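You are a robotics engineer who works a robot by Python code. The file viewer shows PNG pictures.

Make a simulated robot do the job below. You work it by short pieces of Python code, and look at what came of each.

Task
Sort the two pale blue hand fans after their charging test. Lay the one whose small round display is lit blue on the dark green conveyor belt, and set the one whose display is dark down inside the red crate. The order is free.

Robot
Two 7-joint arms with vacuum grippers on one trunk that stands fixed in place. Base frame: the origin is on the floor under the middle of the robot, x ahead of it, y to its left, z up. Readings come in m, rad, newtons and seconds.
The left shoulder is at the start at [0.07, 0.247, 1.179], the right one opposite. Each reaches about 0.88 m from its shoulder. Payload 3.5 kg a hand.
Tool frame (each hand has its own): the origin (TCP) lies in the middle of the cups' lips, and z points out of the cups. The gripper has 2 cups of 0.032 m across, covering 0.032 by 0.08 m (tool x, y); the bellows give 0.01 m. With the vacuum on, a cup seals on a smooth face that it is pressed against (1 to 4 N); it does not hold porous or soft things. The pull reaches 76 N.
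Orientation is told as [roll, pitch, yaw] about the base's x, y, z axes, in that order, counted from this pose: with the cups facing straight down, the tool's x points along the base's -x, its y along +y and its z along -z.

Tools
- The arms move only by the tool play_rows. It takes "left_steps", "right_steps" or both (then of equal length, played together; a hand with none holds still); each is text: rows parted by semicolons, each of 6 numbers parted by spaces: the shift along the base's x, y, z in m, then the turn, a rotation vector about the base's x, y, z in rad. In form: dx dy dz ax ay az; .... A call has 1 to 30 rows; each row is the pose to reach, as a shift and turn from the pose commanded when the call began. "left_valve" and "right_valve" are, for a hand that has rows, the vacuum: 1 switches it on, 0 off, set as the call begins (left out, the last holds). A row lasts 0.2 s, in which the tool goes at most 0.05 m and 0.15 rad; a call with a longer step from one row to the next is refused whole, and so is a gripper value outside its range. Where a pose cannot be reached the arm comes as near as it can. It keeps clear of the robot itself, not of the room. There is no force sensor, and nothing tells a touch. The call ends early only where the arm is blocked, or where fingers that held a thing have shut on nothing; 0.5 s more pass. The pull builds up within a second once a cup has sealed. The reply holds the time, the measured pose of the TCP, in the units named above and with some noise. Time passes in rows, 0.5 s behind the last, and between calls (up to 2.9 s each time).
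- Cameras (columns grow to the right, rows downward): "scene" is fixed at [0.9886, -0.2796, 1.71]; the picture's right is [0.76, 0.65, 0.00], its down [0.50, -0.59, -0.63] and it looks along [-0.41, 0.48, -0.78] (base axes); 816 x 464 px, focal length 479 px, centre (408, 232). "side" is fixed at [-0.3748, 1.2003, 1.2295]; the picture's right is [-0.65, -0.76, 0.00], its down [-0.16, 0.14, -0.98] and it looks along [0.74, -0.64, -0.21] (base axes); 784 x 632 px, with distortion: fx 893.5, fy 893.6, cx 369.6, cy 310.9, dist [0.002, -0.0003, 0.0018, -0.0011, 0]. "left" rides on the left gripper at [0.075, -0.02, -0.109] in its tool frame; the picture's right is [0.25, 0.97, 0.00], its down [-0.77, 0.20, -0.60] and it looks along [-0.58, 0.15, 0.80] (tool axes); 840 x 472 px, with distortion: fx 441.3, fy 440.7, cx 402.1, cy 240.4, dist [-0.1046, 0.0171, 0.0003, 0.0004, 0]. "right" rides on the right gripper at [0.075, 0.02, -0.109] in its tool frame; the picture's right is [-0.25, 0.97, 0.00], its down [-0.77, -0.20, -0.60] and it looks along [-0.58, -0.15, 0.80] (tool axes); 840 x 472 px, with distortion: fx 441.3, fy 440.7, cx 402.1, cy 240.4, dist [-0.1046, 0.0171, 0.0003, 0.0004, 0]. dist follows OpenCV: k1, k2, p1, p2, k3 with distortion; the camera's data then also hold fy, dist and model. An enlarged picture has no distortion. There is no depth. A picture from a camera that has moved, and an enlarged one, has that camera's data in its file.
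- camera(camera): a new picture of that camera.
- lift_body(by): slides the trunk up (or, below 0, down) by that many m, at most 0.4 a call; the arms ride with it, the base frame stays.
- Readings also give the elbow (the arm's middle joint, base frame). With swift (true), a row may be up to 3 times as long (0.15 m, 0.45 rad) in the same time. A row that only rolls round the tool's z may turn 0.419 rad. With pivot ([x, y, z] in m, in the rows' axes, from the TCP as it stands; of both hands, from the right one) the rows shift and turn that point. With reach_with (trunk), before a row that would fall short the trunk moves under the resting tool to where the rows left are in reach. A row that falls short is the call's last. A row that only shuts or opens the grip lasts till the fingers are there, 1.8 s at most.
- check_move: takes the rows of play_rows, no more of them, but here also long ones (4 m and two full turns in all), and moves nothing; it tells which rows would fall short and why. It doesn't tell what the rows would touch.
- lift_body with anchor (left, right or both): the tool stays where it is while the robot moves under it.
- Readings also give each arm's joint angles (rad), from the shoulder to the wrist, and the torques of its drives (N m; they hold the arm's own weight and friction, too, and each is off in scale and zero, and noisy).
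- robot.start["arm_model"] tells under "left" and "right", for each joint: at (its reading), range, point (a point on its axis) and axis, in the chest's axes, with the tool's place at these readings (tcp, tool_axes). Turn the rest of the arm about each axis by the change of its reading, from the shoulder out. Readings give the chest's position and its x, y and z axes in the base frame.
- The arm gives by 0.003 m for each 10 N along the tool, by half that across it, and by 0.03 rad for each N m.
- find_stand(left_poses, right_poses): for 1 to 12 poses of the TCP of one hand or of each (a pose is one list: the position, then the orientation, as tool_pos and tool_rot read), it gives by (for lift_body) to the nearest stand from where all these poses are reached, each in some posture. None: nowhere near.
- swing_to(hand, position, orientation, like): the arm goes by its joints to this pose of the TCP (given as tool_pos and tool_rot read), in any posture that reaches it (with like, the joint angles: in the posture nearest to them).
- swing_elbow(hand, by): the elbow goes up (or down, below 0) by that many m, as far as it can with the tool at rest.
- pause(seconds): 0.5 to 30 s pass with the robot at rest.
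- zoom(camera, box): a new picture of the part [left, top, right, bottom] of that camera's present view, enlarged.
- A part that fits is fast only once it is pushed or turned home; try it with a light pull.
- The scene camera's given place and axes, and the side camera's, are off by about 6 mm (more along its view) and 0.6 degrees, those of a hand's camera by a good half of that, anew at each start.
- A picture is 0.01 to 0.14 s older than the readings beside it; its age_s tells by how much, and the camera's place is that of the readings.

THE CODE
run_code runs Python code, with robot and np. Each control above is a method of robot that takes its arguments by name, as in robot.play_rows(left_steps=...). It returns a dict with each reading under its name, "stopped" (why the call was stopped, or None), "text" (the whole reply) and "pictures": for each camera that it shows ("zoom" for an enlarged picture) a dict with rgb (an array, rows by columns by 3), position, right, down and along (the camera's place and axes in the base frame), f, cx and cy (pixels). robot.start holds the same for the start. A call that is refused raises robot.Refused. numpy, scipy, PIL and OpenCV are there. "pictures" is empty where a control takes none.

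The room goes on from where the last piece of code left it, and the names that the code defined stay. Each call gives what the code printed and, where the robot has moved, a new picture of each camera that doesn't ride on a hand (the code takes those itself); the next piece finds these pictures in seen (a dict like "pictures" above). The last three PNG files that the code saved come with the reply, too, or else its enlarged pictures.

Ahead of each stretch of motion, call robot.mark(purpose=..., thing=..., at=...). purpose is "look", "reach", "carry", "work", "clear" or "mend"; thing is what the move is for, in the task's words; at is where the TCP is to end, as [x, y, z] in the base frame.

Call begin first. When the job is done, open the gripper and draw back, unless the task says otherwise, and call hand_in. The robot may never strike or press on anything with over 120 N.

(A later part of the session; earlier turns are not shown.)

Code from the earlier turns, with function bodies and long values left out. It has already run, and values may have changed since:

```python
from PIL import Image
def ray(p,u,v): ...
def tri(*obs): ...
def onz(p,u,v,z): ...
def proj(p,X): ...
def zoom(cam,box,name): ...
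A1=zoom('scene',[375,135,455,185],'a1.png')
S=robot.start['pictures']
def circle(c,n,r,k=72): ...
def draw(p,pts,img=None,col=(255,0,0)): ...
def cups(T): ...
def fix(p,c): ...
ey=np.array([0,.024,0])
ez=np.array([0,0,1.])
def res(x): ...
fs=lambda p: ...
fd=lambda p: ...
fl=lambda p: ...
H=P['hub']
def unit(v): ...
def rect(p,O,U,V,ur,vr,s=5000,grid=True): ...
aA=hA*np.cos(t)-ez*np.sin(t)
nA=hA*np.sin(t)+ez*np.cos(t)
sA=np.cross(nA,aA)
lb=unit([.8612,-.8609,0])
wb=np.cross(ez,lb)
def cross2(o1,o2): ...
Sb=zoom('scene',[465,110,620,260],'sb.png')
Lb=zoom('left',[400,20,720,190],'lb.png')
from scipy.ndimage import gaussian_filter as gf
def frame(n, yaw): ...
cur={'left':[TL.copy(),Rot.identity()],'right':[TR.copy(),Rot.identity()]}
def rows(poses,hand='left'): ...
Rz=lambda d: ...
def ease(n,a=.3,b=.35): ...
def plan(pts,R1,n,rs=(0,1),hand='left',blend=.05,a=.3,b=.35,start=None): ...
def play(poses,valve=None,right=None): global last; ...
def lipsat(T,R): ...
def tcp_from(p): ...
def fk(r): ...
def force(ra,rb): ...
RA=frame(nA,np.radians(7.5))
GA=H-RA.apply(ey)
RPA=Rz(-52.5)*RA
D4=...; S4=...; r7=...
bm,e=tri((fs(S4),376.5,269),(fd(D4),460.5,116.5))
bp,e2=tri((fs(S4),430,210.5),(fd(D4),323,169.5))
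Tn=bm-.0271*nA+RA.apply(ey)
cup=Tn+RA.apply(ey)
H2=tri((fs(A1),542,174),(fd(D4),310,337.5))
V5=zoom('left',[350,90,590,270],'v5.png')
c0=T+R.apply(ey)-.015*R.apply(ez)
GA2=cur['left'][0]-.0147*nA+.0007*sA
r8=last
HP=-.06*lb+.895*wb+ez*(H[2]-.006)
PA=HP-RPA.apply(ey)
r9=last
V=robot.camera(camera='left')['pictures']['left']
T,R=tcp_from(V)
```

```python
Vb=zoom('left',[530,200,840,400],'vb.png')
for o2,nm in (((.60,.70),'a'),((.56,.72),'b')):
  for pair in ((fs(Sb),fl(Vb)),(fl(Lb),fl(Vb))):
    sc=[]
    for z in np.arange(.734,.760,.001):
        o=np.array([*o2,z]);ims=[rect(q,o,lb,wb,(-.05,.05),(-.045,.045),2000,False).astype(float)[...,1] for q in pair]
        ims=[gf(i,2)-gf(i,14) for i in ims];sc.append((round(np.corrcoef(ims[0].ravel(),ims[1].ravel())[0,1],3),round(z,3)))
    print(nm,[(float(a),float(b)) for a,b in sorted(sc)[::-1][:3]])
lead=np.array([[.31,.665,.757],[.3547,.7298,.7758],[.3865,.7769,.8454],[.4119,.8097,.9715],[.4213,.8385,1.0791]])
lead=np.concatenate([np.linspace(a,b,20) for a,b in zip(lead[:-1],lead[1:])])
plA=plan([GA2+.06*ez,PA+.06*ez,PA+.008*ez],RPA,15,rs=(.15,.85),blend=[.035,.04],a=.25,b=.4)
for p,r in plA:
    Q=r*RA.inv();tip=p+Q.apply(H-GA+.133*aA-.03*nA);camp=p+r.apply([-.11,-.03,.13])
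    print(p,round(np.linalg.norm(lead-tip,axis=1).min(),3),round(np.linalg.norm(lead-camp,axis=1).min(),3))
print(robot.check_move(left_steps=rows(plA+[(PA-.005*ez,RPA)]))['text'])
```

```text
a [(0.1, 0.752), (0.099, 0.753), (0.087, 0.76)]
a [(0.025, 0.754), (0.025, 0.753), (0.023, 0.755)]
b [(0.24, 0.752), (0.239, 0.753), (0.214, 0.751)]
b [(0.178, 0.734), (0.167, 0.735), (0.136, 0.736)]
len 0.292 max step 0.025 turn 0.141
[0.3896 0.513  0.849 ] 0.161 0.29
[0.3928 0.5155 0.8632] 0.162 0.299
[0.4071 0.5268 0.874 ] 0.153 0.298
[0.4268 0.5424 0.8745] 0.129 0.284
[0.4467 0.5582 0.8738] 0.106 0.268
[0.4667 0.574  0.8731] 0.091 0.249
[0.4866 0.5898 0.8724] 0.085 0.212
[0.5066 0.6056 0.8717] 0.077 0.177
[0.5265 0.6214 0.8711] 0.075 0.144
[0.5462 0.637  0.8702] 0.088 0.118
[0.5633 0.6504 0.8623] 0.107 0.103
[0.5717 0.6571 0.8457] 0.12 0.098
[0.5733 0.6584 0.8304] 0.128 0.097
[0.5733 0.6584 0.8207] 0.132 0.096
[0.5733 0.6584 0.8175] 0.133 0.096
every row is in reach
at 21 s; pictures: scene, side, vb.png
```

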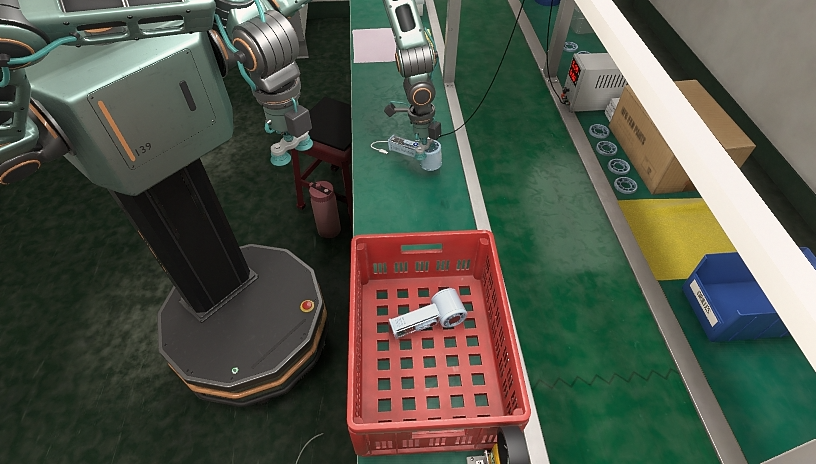

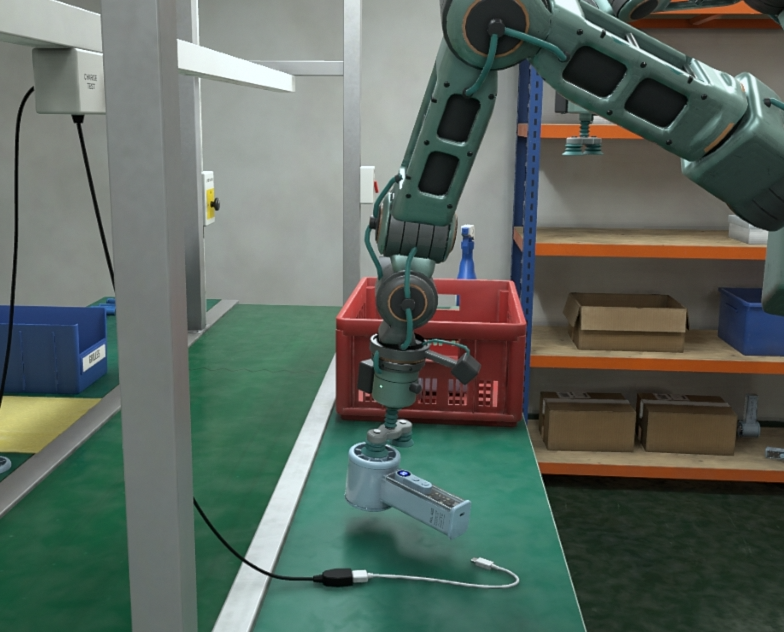

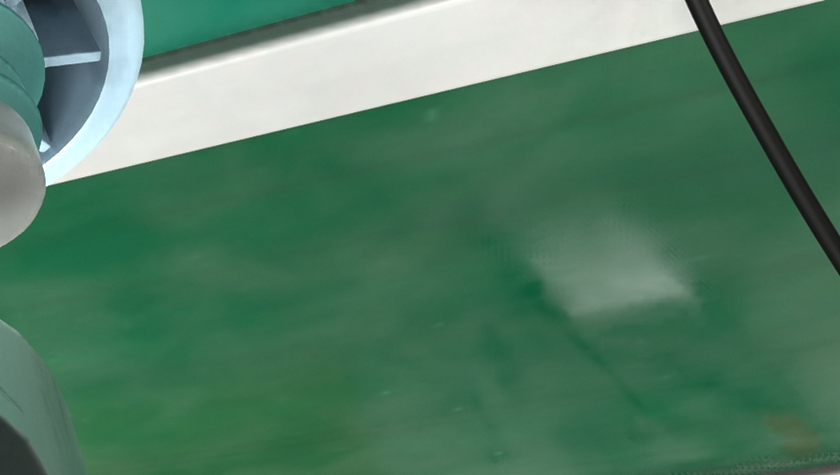

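```python
for a,b in (((487,111),(431,115)),((564,314),(436,324)),((555,398),(387,392)),((614,410),(460,408))):
    X=tri((fl(Lb),*a),(fl(Vb),*b));print(X,proj(fs(Sb),X[0]))
```

```text
(array([0.4116, 0.7222, 0.7526]), [0.00016317691042455675, 0.0001631769104246192]) [192.7761  98.9513]
(array([0.4903, 0.8123, 0.7525]), [4.346574573036028e-05, 4.346574573024002e-05]) [310.0313  87.3201]
(array([0.534 , 0.8345, 0.7529]), [0.00021242713565979577, 0.000212427135659692]) [359.9126  94.5723]
(array([0.5317, 0.8701, 0.7532]), [0.0007688150744036625, 0.000768815074403665]) [376.6395  75.5628]
at 21 s; pictures: none, as the robot has not moved
```

```python
HP=-.06*lb+.895*wb+ez*(H[2]+.002);PA=HP-RPA.apply(ey)
robot.mark(purpose='carry',thing='the hand fan whose display is lit blue',at=[float(a) for a in PA])
plA=plan([GA2+.062*ez,PA+.06*ez,PA+.008*ez],RPA,15,rs=(.13,.87),blend=[.035,.04],a=.25,b=.4)
play(plA);r10=last
V=robot.camera(camera='left')['pictures']['left'];T,R=tcp_from(V);print(T,R.as_euler('xyz'),cur['left'][0]);VA3=V
Image.fromarray(V['rgb']).save('v1.png')
S7=zoom('scene',[475,105,575,195],'s2.png');D7=zoom('side',[90,390,270,550],'d2.png')
```

```text
len 0.293 max step 0.026 turn 0.134
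time_s: 25.2
left_tool_pos: [0.5724, 0.6578, 0.825]
left_tool_rot: [0.003, -0.12, -0.785]
left_joint angles: [1.71, 0.756, -0.009, 0.733, -0.056, -0.93, -1.489]
left_joint torques: [1.73, -3.89, 3.38, 1.17, -0.16, -0.81, -0.05]
left_elbow: [0.3298, 0.4942, 1.185]
right_tool_pos: [0.454, 0.0626, 1.1807]
right_tool_rot: [0.0, 0.002, 0.001]
right_joint angles: [2.471, -0.117, 1.187, 1.454, 1.178, -0.944, 0.016]
right_joint torques: [14.87, 7.94, 4.44, -6.0, -0.14, -0.07, -0.09]
right_elbow: [0.2984, -0.1755, 1.4504]
left joints allow a turn about the tool's z of: [2.269, -5.411]
trunk travel left (down, up): [-0.675, 0.165]
chest position: [0.0011, -0.0004, 1.1804]
chest axes: [[1.0, 0.0, -0.0002], [0.0, 1.0, -0.0002], [0.0002, 0.0002, 1.0]]
[0.5729 0.6584 0.8255] [ 0.0038 -0.1202 -0.7819] [0.5733 0.6584 0.8255]
at 25 s; pictures: scene, side, v1.png, s2.png, d2.png
```

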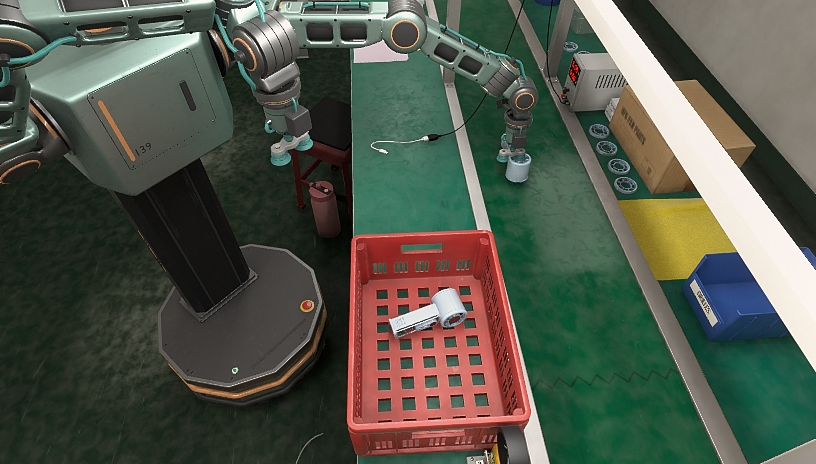

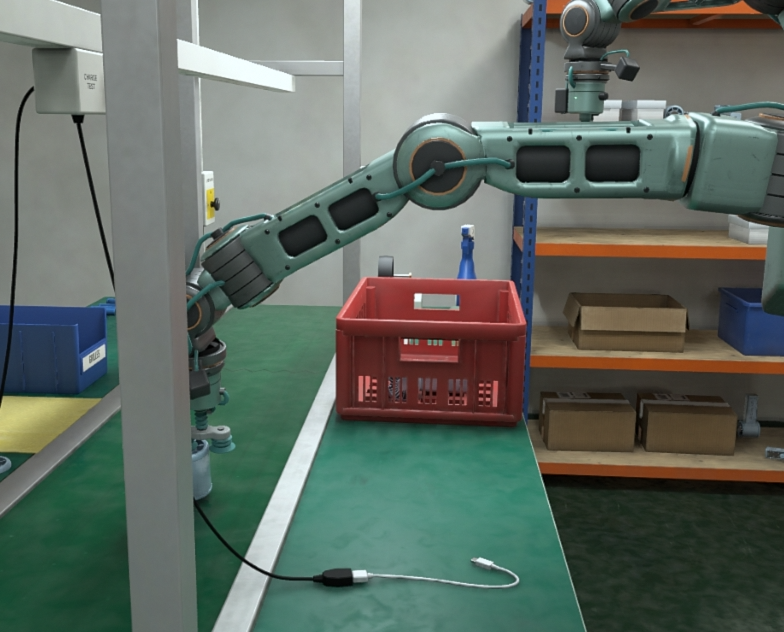

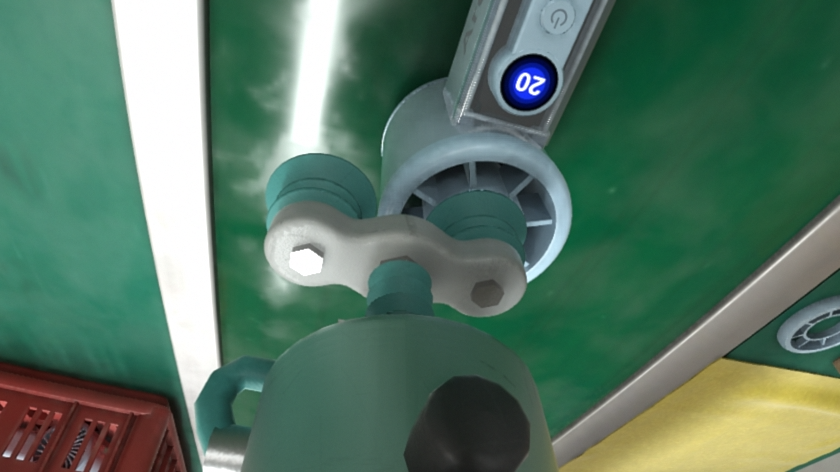

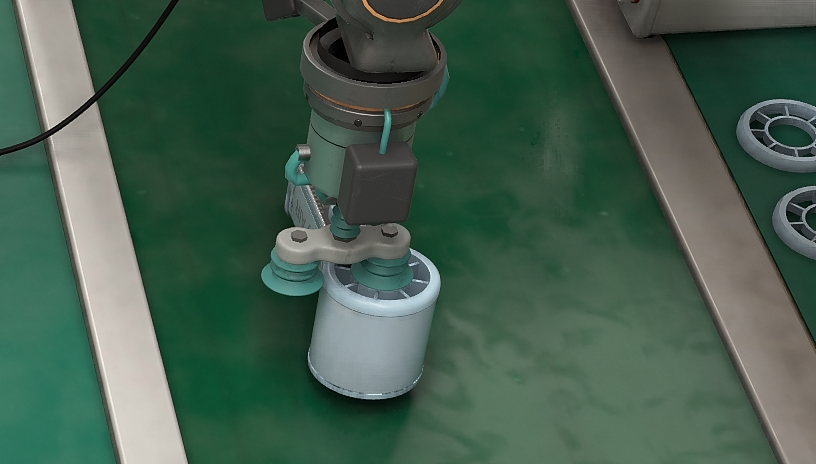

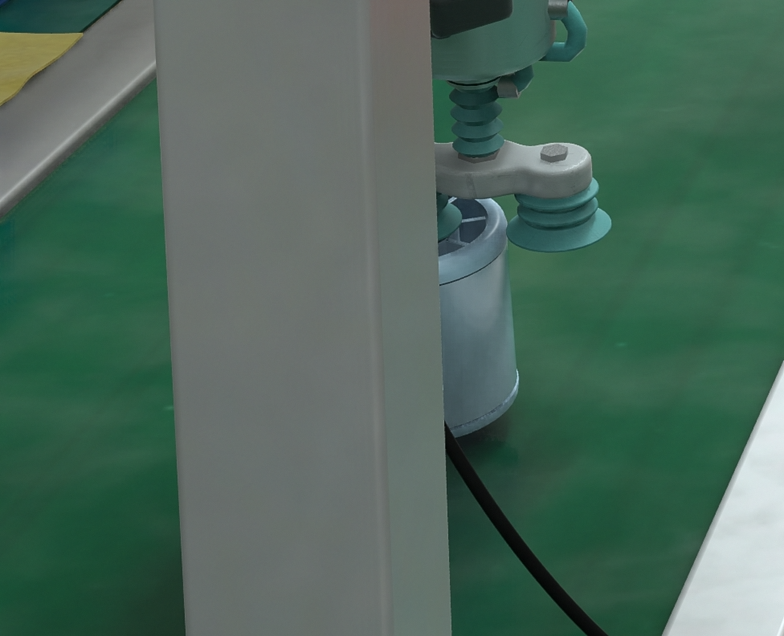

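```python
play(plan([PA-.002*ez],RPA,3,a=.25,b=.7));r11=last
print('dF',force(r10,r11))
V=robot.camera(camera='left')['pictures']['left'];T,R=tcp_from(V);print(T,R.as_euler('xyz'),cur['left'][0])
S8=zoom('scene',[475,105,575,195],'s2.png');D8=zoom('side',[90,390,270,550],'d2.png')
```

```text
len 0.010 max step 0.004 turn 0.000
time_s: 26.2
left_tool_pos: [0.5708, 0.6574, 0.8177]
left_tool_rot: [0.008, -0.109, -0.788]
left_joint angles: [1.682, 0.749, -0.002, 0.716, -0.059, -0.927, -1.487]
left_joint torques: [-0.69, -3.17, 3.48, 2.68, -0.07, -0.8, -0.02]
left_elbow: [0.3323, 0.4899, 1.1768]
right_tool_pos: [0.4533, 0.0628, 1.1805]
right_tool_rot: [0.0, 0.0, 0.001]
right_joint angles: [2.471, -0.117, 1.187, 1.454, 1.178, -0.944, 0.016]
right_joint torques: [14.63, 9.19, 3.87, -5.21, -0.14, -0.12, -0.08]
right_elbow: [0.2984, -0.1755, 1.4504]
left joints allow a turn about the tool's z of: [2.269, -5.236]
trunk travel left (down, up): [-0.675, 0.165]
chest position: [-0.0008, -0.0006, 1.1798]
chest axes: [[1.0, 0.0, 0.0005], [0.0, 1.0, 0.0006], [-0.0005, -0.0006, 1.0]]
dF [ 0.457  -0.0056  4.5708]
[0.5727 0.6572 0.819 ] [ 0.0098 -0.1093 -0.7884] [0.5733 0.6584 0.8155]
at 26 s; pictures: scene, side, s2.png, d2.png
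```

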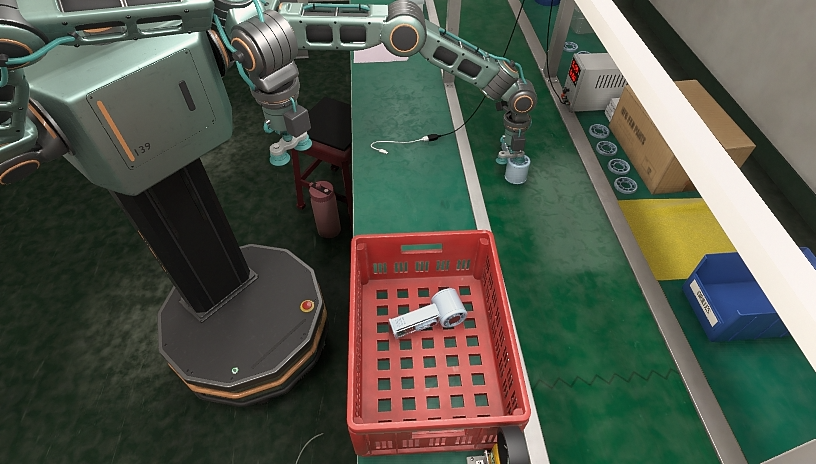

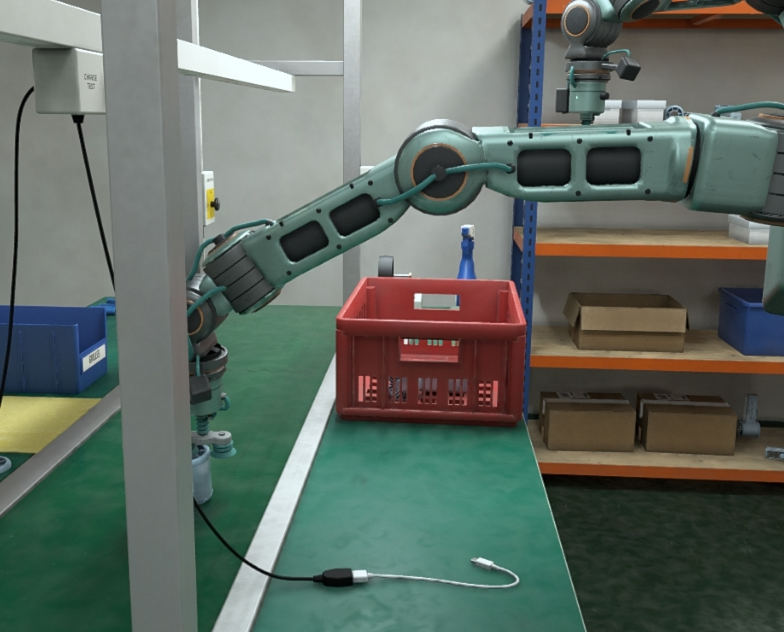

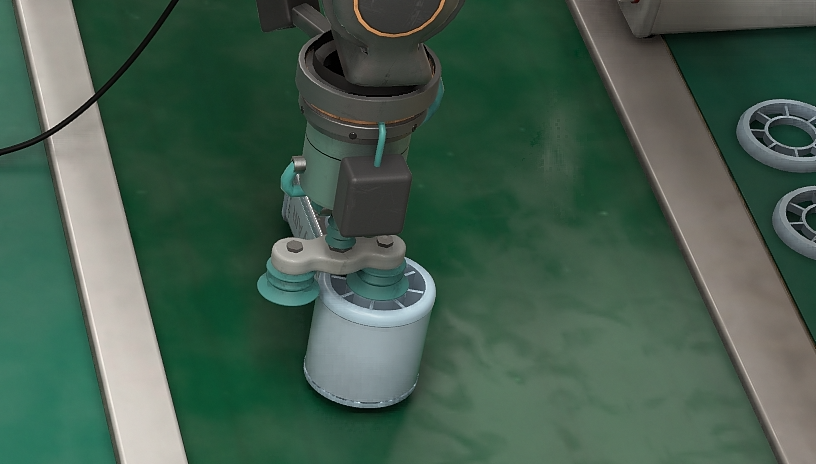

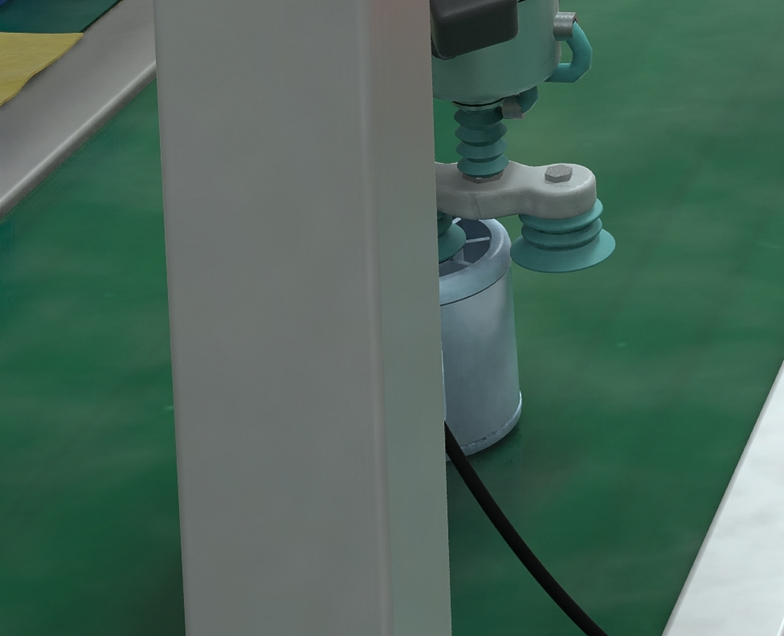

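```python
END=PA+.16*ez-.16*wb
p0=cur['left'][0].copy()
hold=[(p0,RPA),(p0+.0005*ez,RPA),(p0+.001*ez,RPA),(p0+.002*ez,RPA)]
out=hold+plan([PA+.07*ez,END],RPA,11,start=hold[-1],blend=.04,a=.35,b=.35)
ck=robot.check_move(left_steps=rows(out))['text'];print(ck);assert 'every row' in ck
robot.mark(purpose='clear',thing='the hand fan whose display is lit blue',at=[float(a) for a in END])
play(out,valve=0)
F1=zoom('scene',[455,115,575,205],'f1.png');F2=zoom('scene',[365,260,485,350],'f2.png')
a=robot.camera(camera='scene')['pictures']['scene']['rgb'].astype(int)
Image.fromarray(np.clip(np.abs(a-S['scene']['rgb'].astype(int))*3,0,255).astype(np.uint8)).save('diff.png')
```

```text
len 0.246 max step 0.030 turn 0.000
every row is in reach
time_s: 30.4
left_tool_pos: [0.4584, 0.5439, 0.9753]
left_tool_rot: [0.002, -0.115, -0.787]
left_joint angles: [2.609, 0.602, -0.412, 1.766, 0.161, -0.606, -1.56]
left_joint torques: [13.26, -12.74, 5.18, -6.37, -0.27, -0.42, -0.07]
left_elbow: [0.239, 0.4582, 1.4138]
right_tool_pos: [0.4533, 0.0638, 1.18]
right_tool_rot: [0.0, 0.0, 0.001]
right_joint angles: [2.471, -0.117, 1.187, 1.452, 1.178, -0.946, 0.014]
right_joint torques: [15.55, 8.65, 4.46, -5.27, -0.15, -0.05, -0.06]
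right_elbow: [0.296, -0.1741, 1.4472]
left joints allow a turn about the tool's z of: [1.745, -5.061]
trunk travel left (down, up): [-0.675, 0.165]
chest position: [0.0, 0.0007, 1.1799]
chest axes: [[1.0, 0.0, -0.0002], [0.0, 1.0, -0.0003], [0.0002, 0.0003, 1.0]]
at 30 s; pictures: scene, side, f1.png, f2.png, diff.png
```

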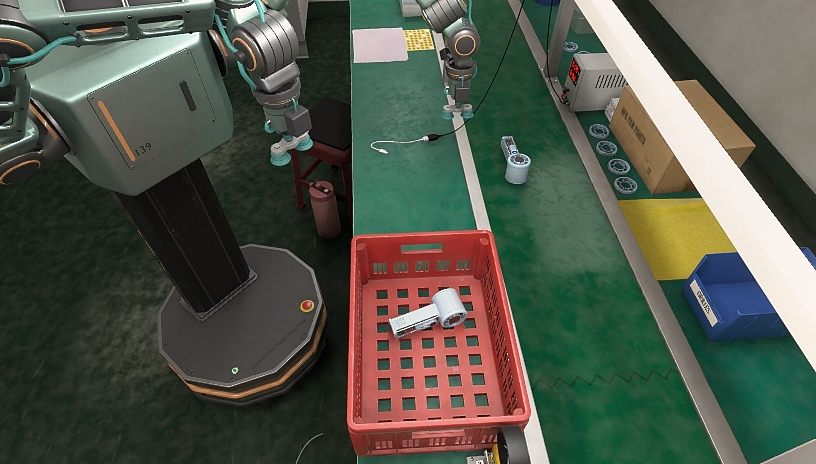

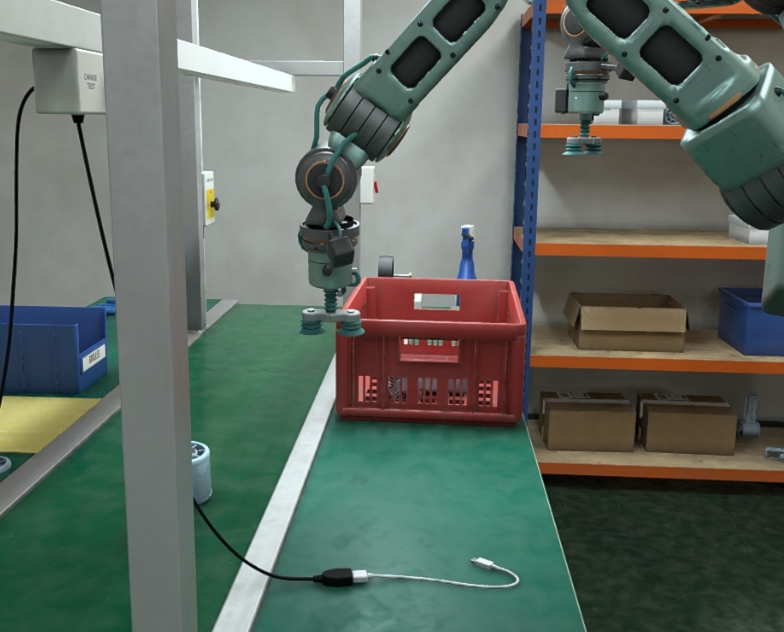

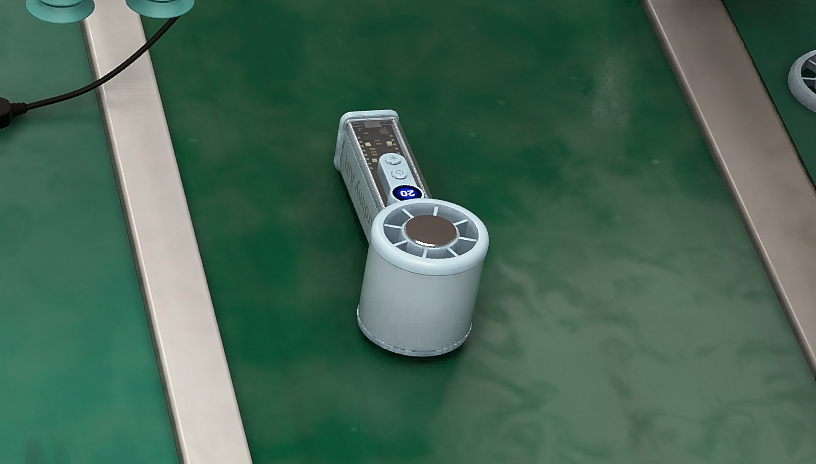

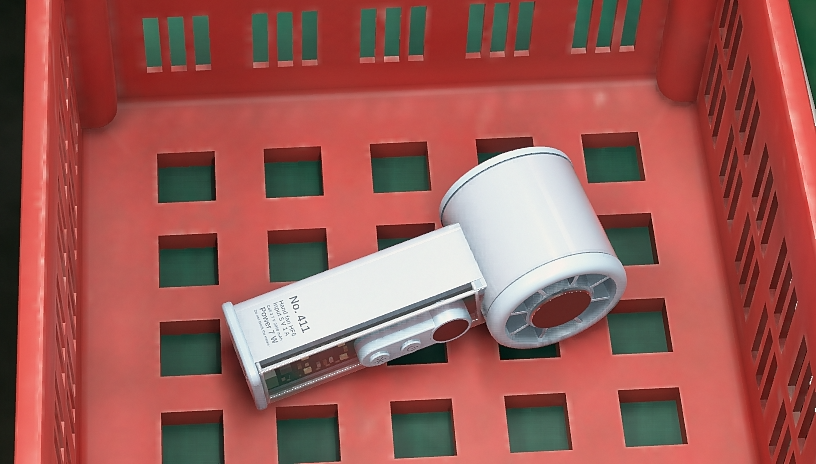

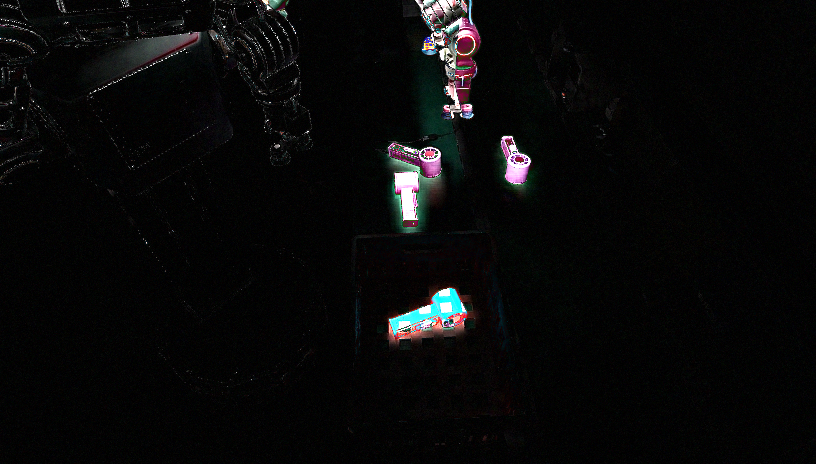

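Request:
hand_in()

```text
Handed in.
```

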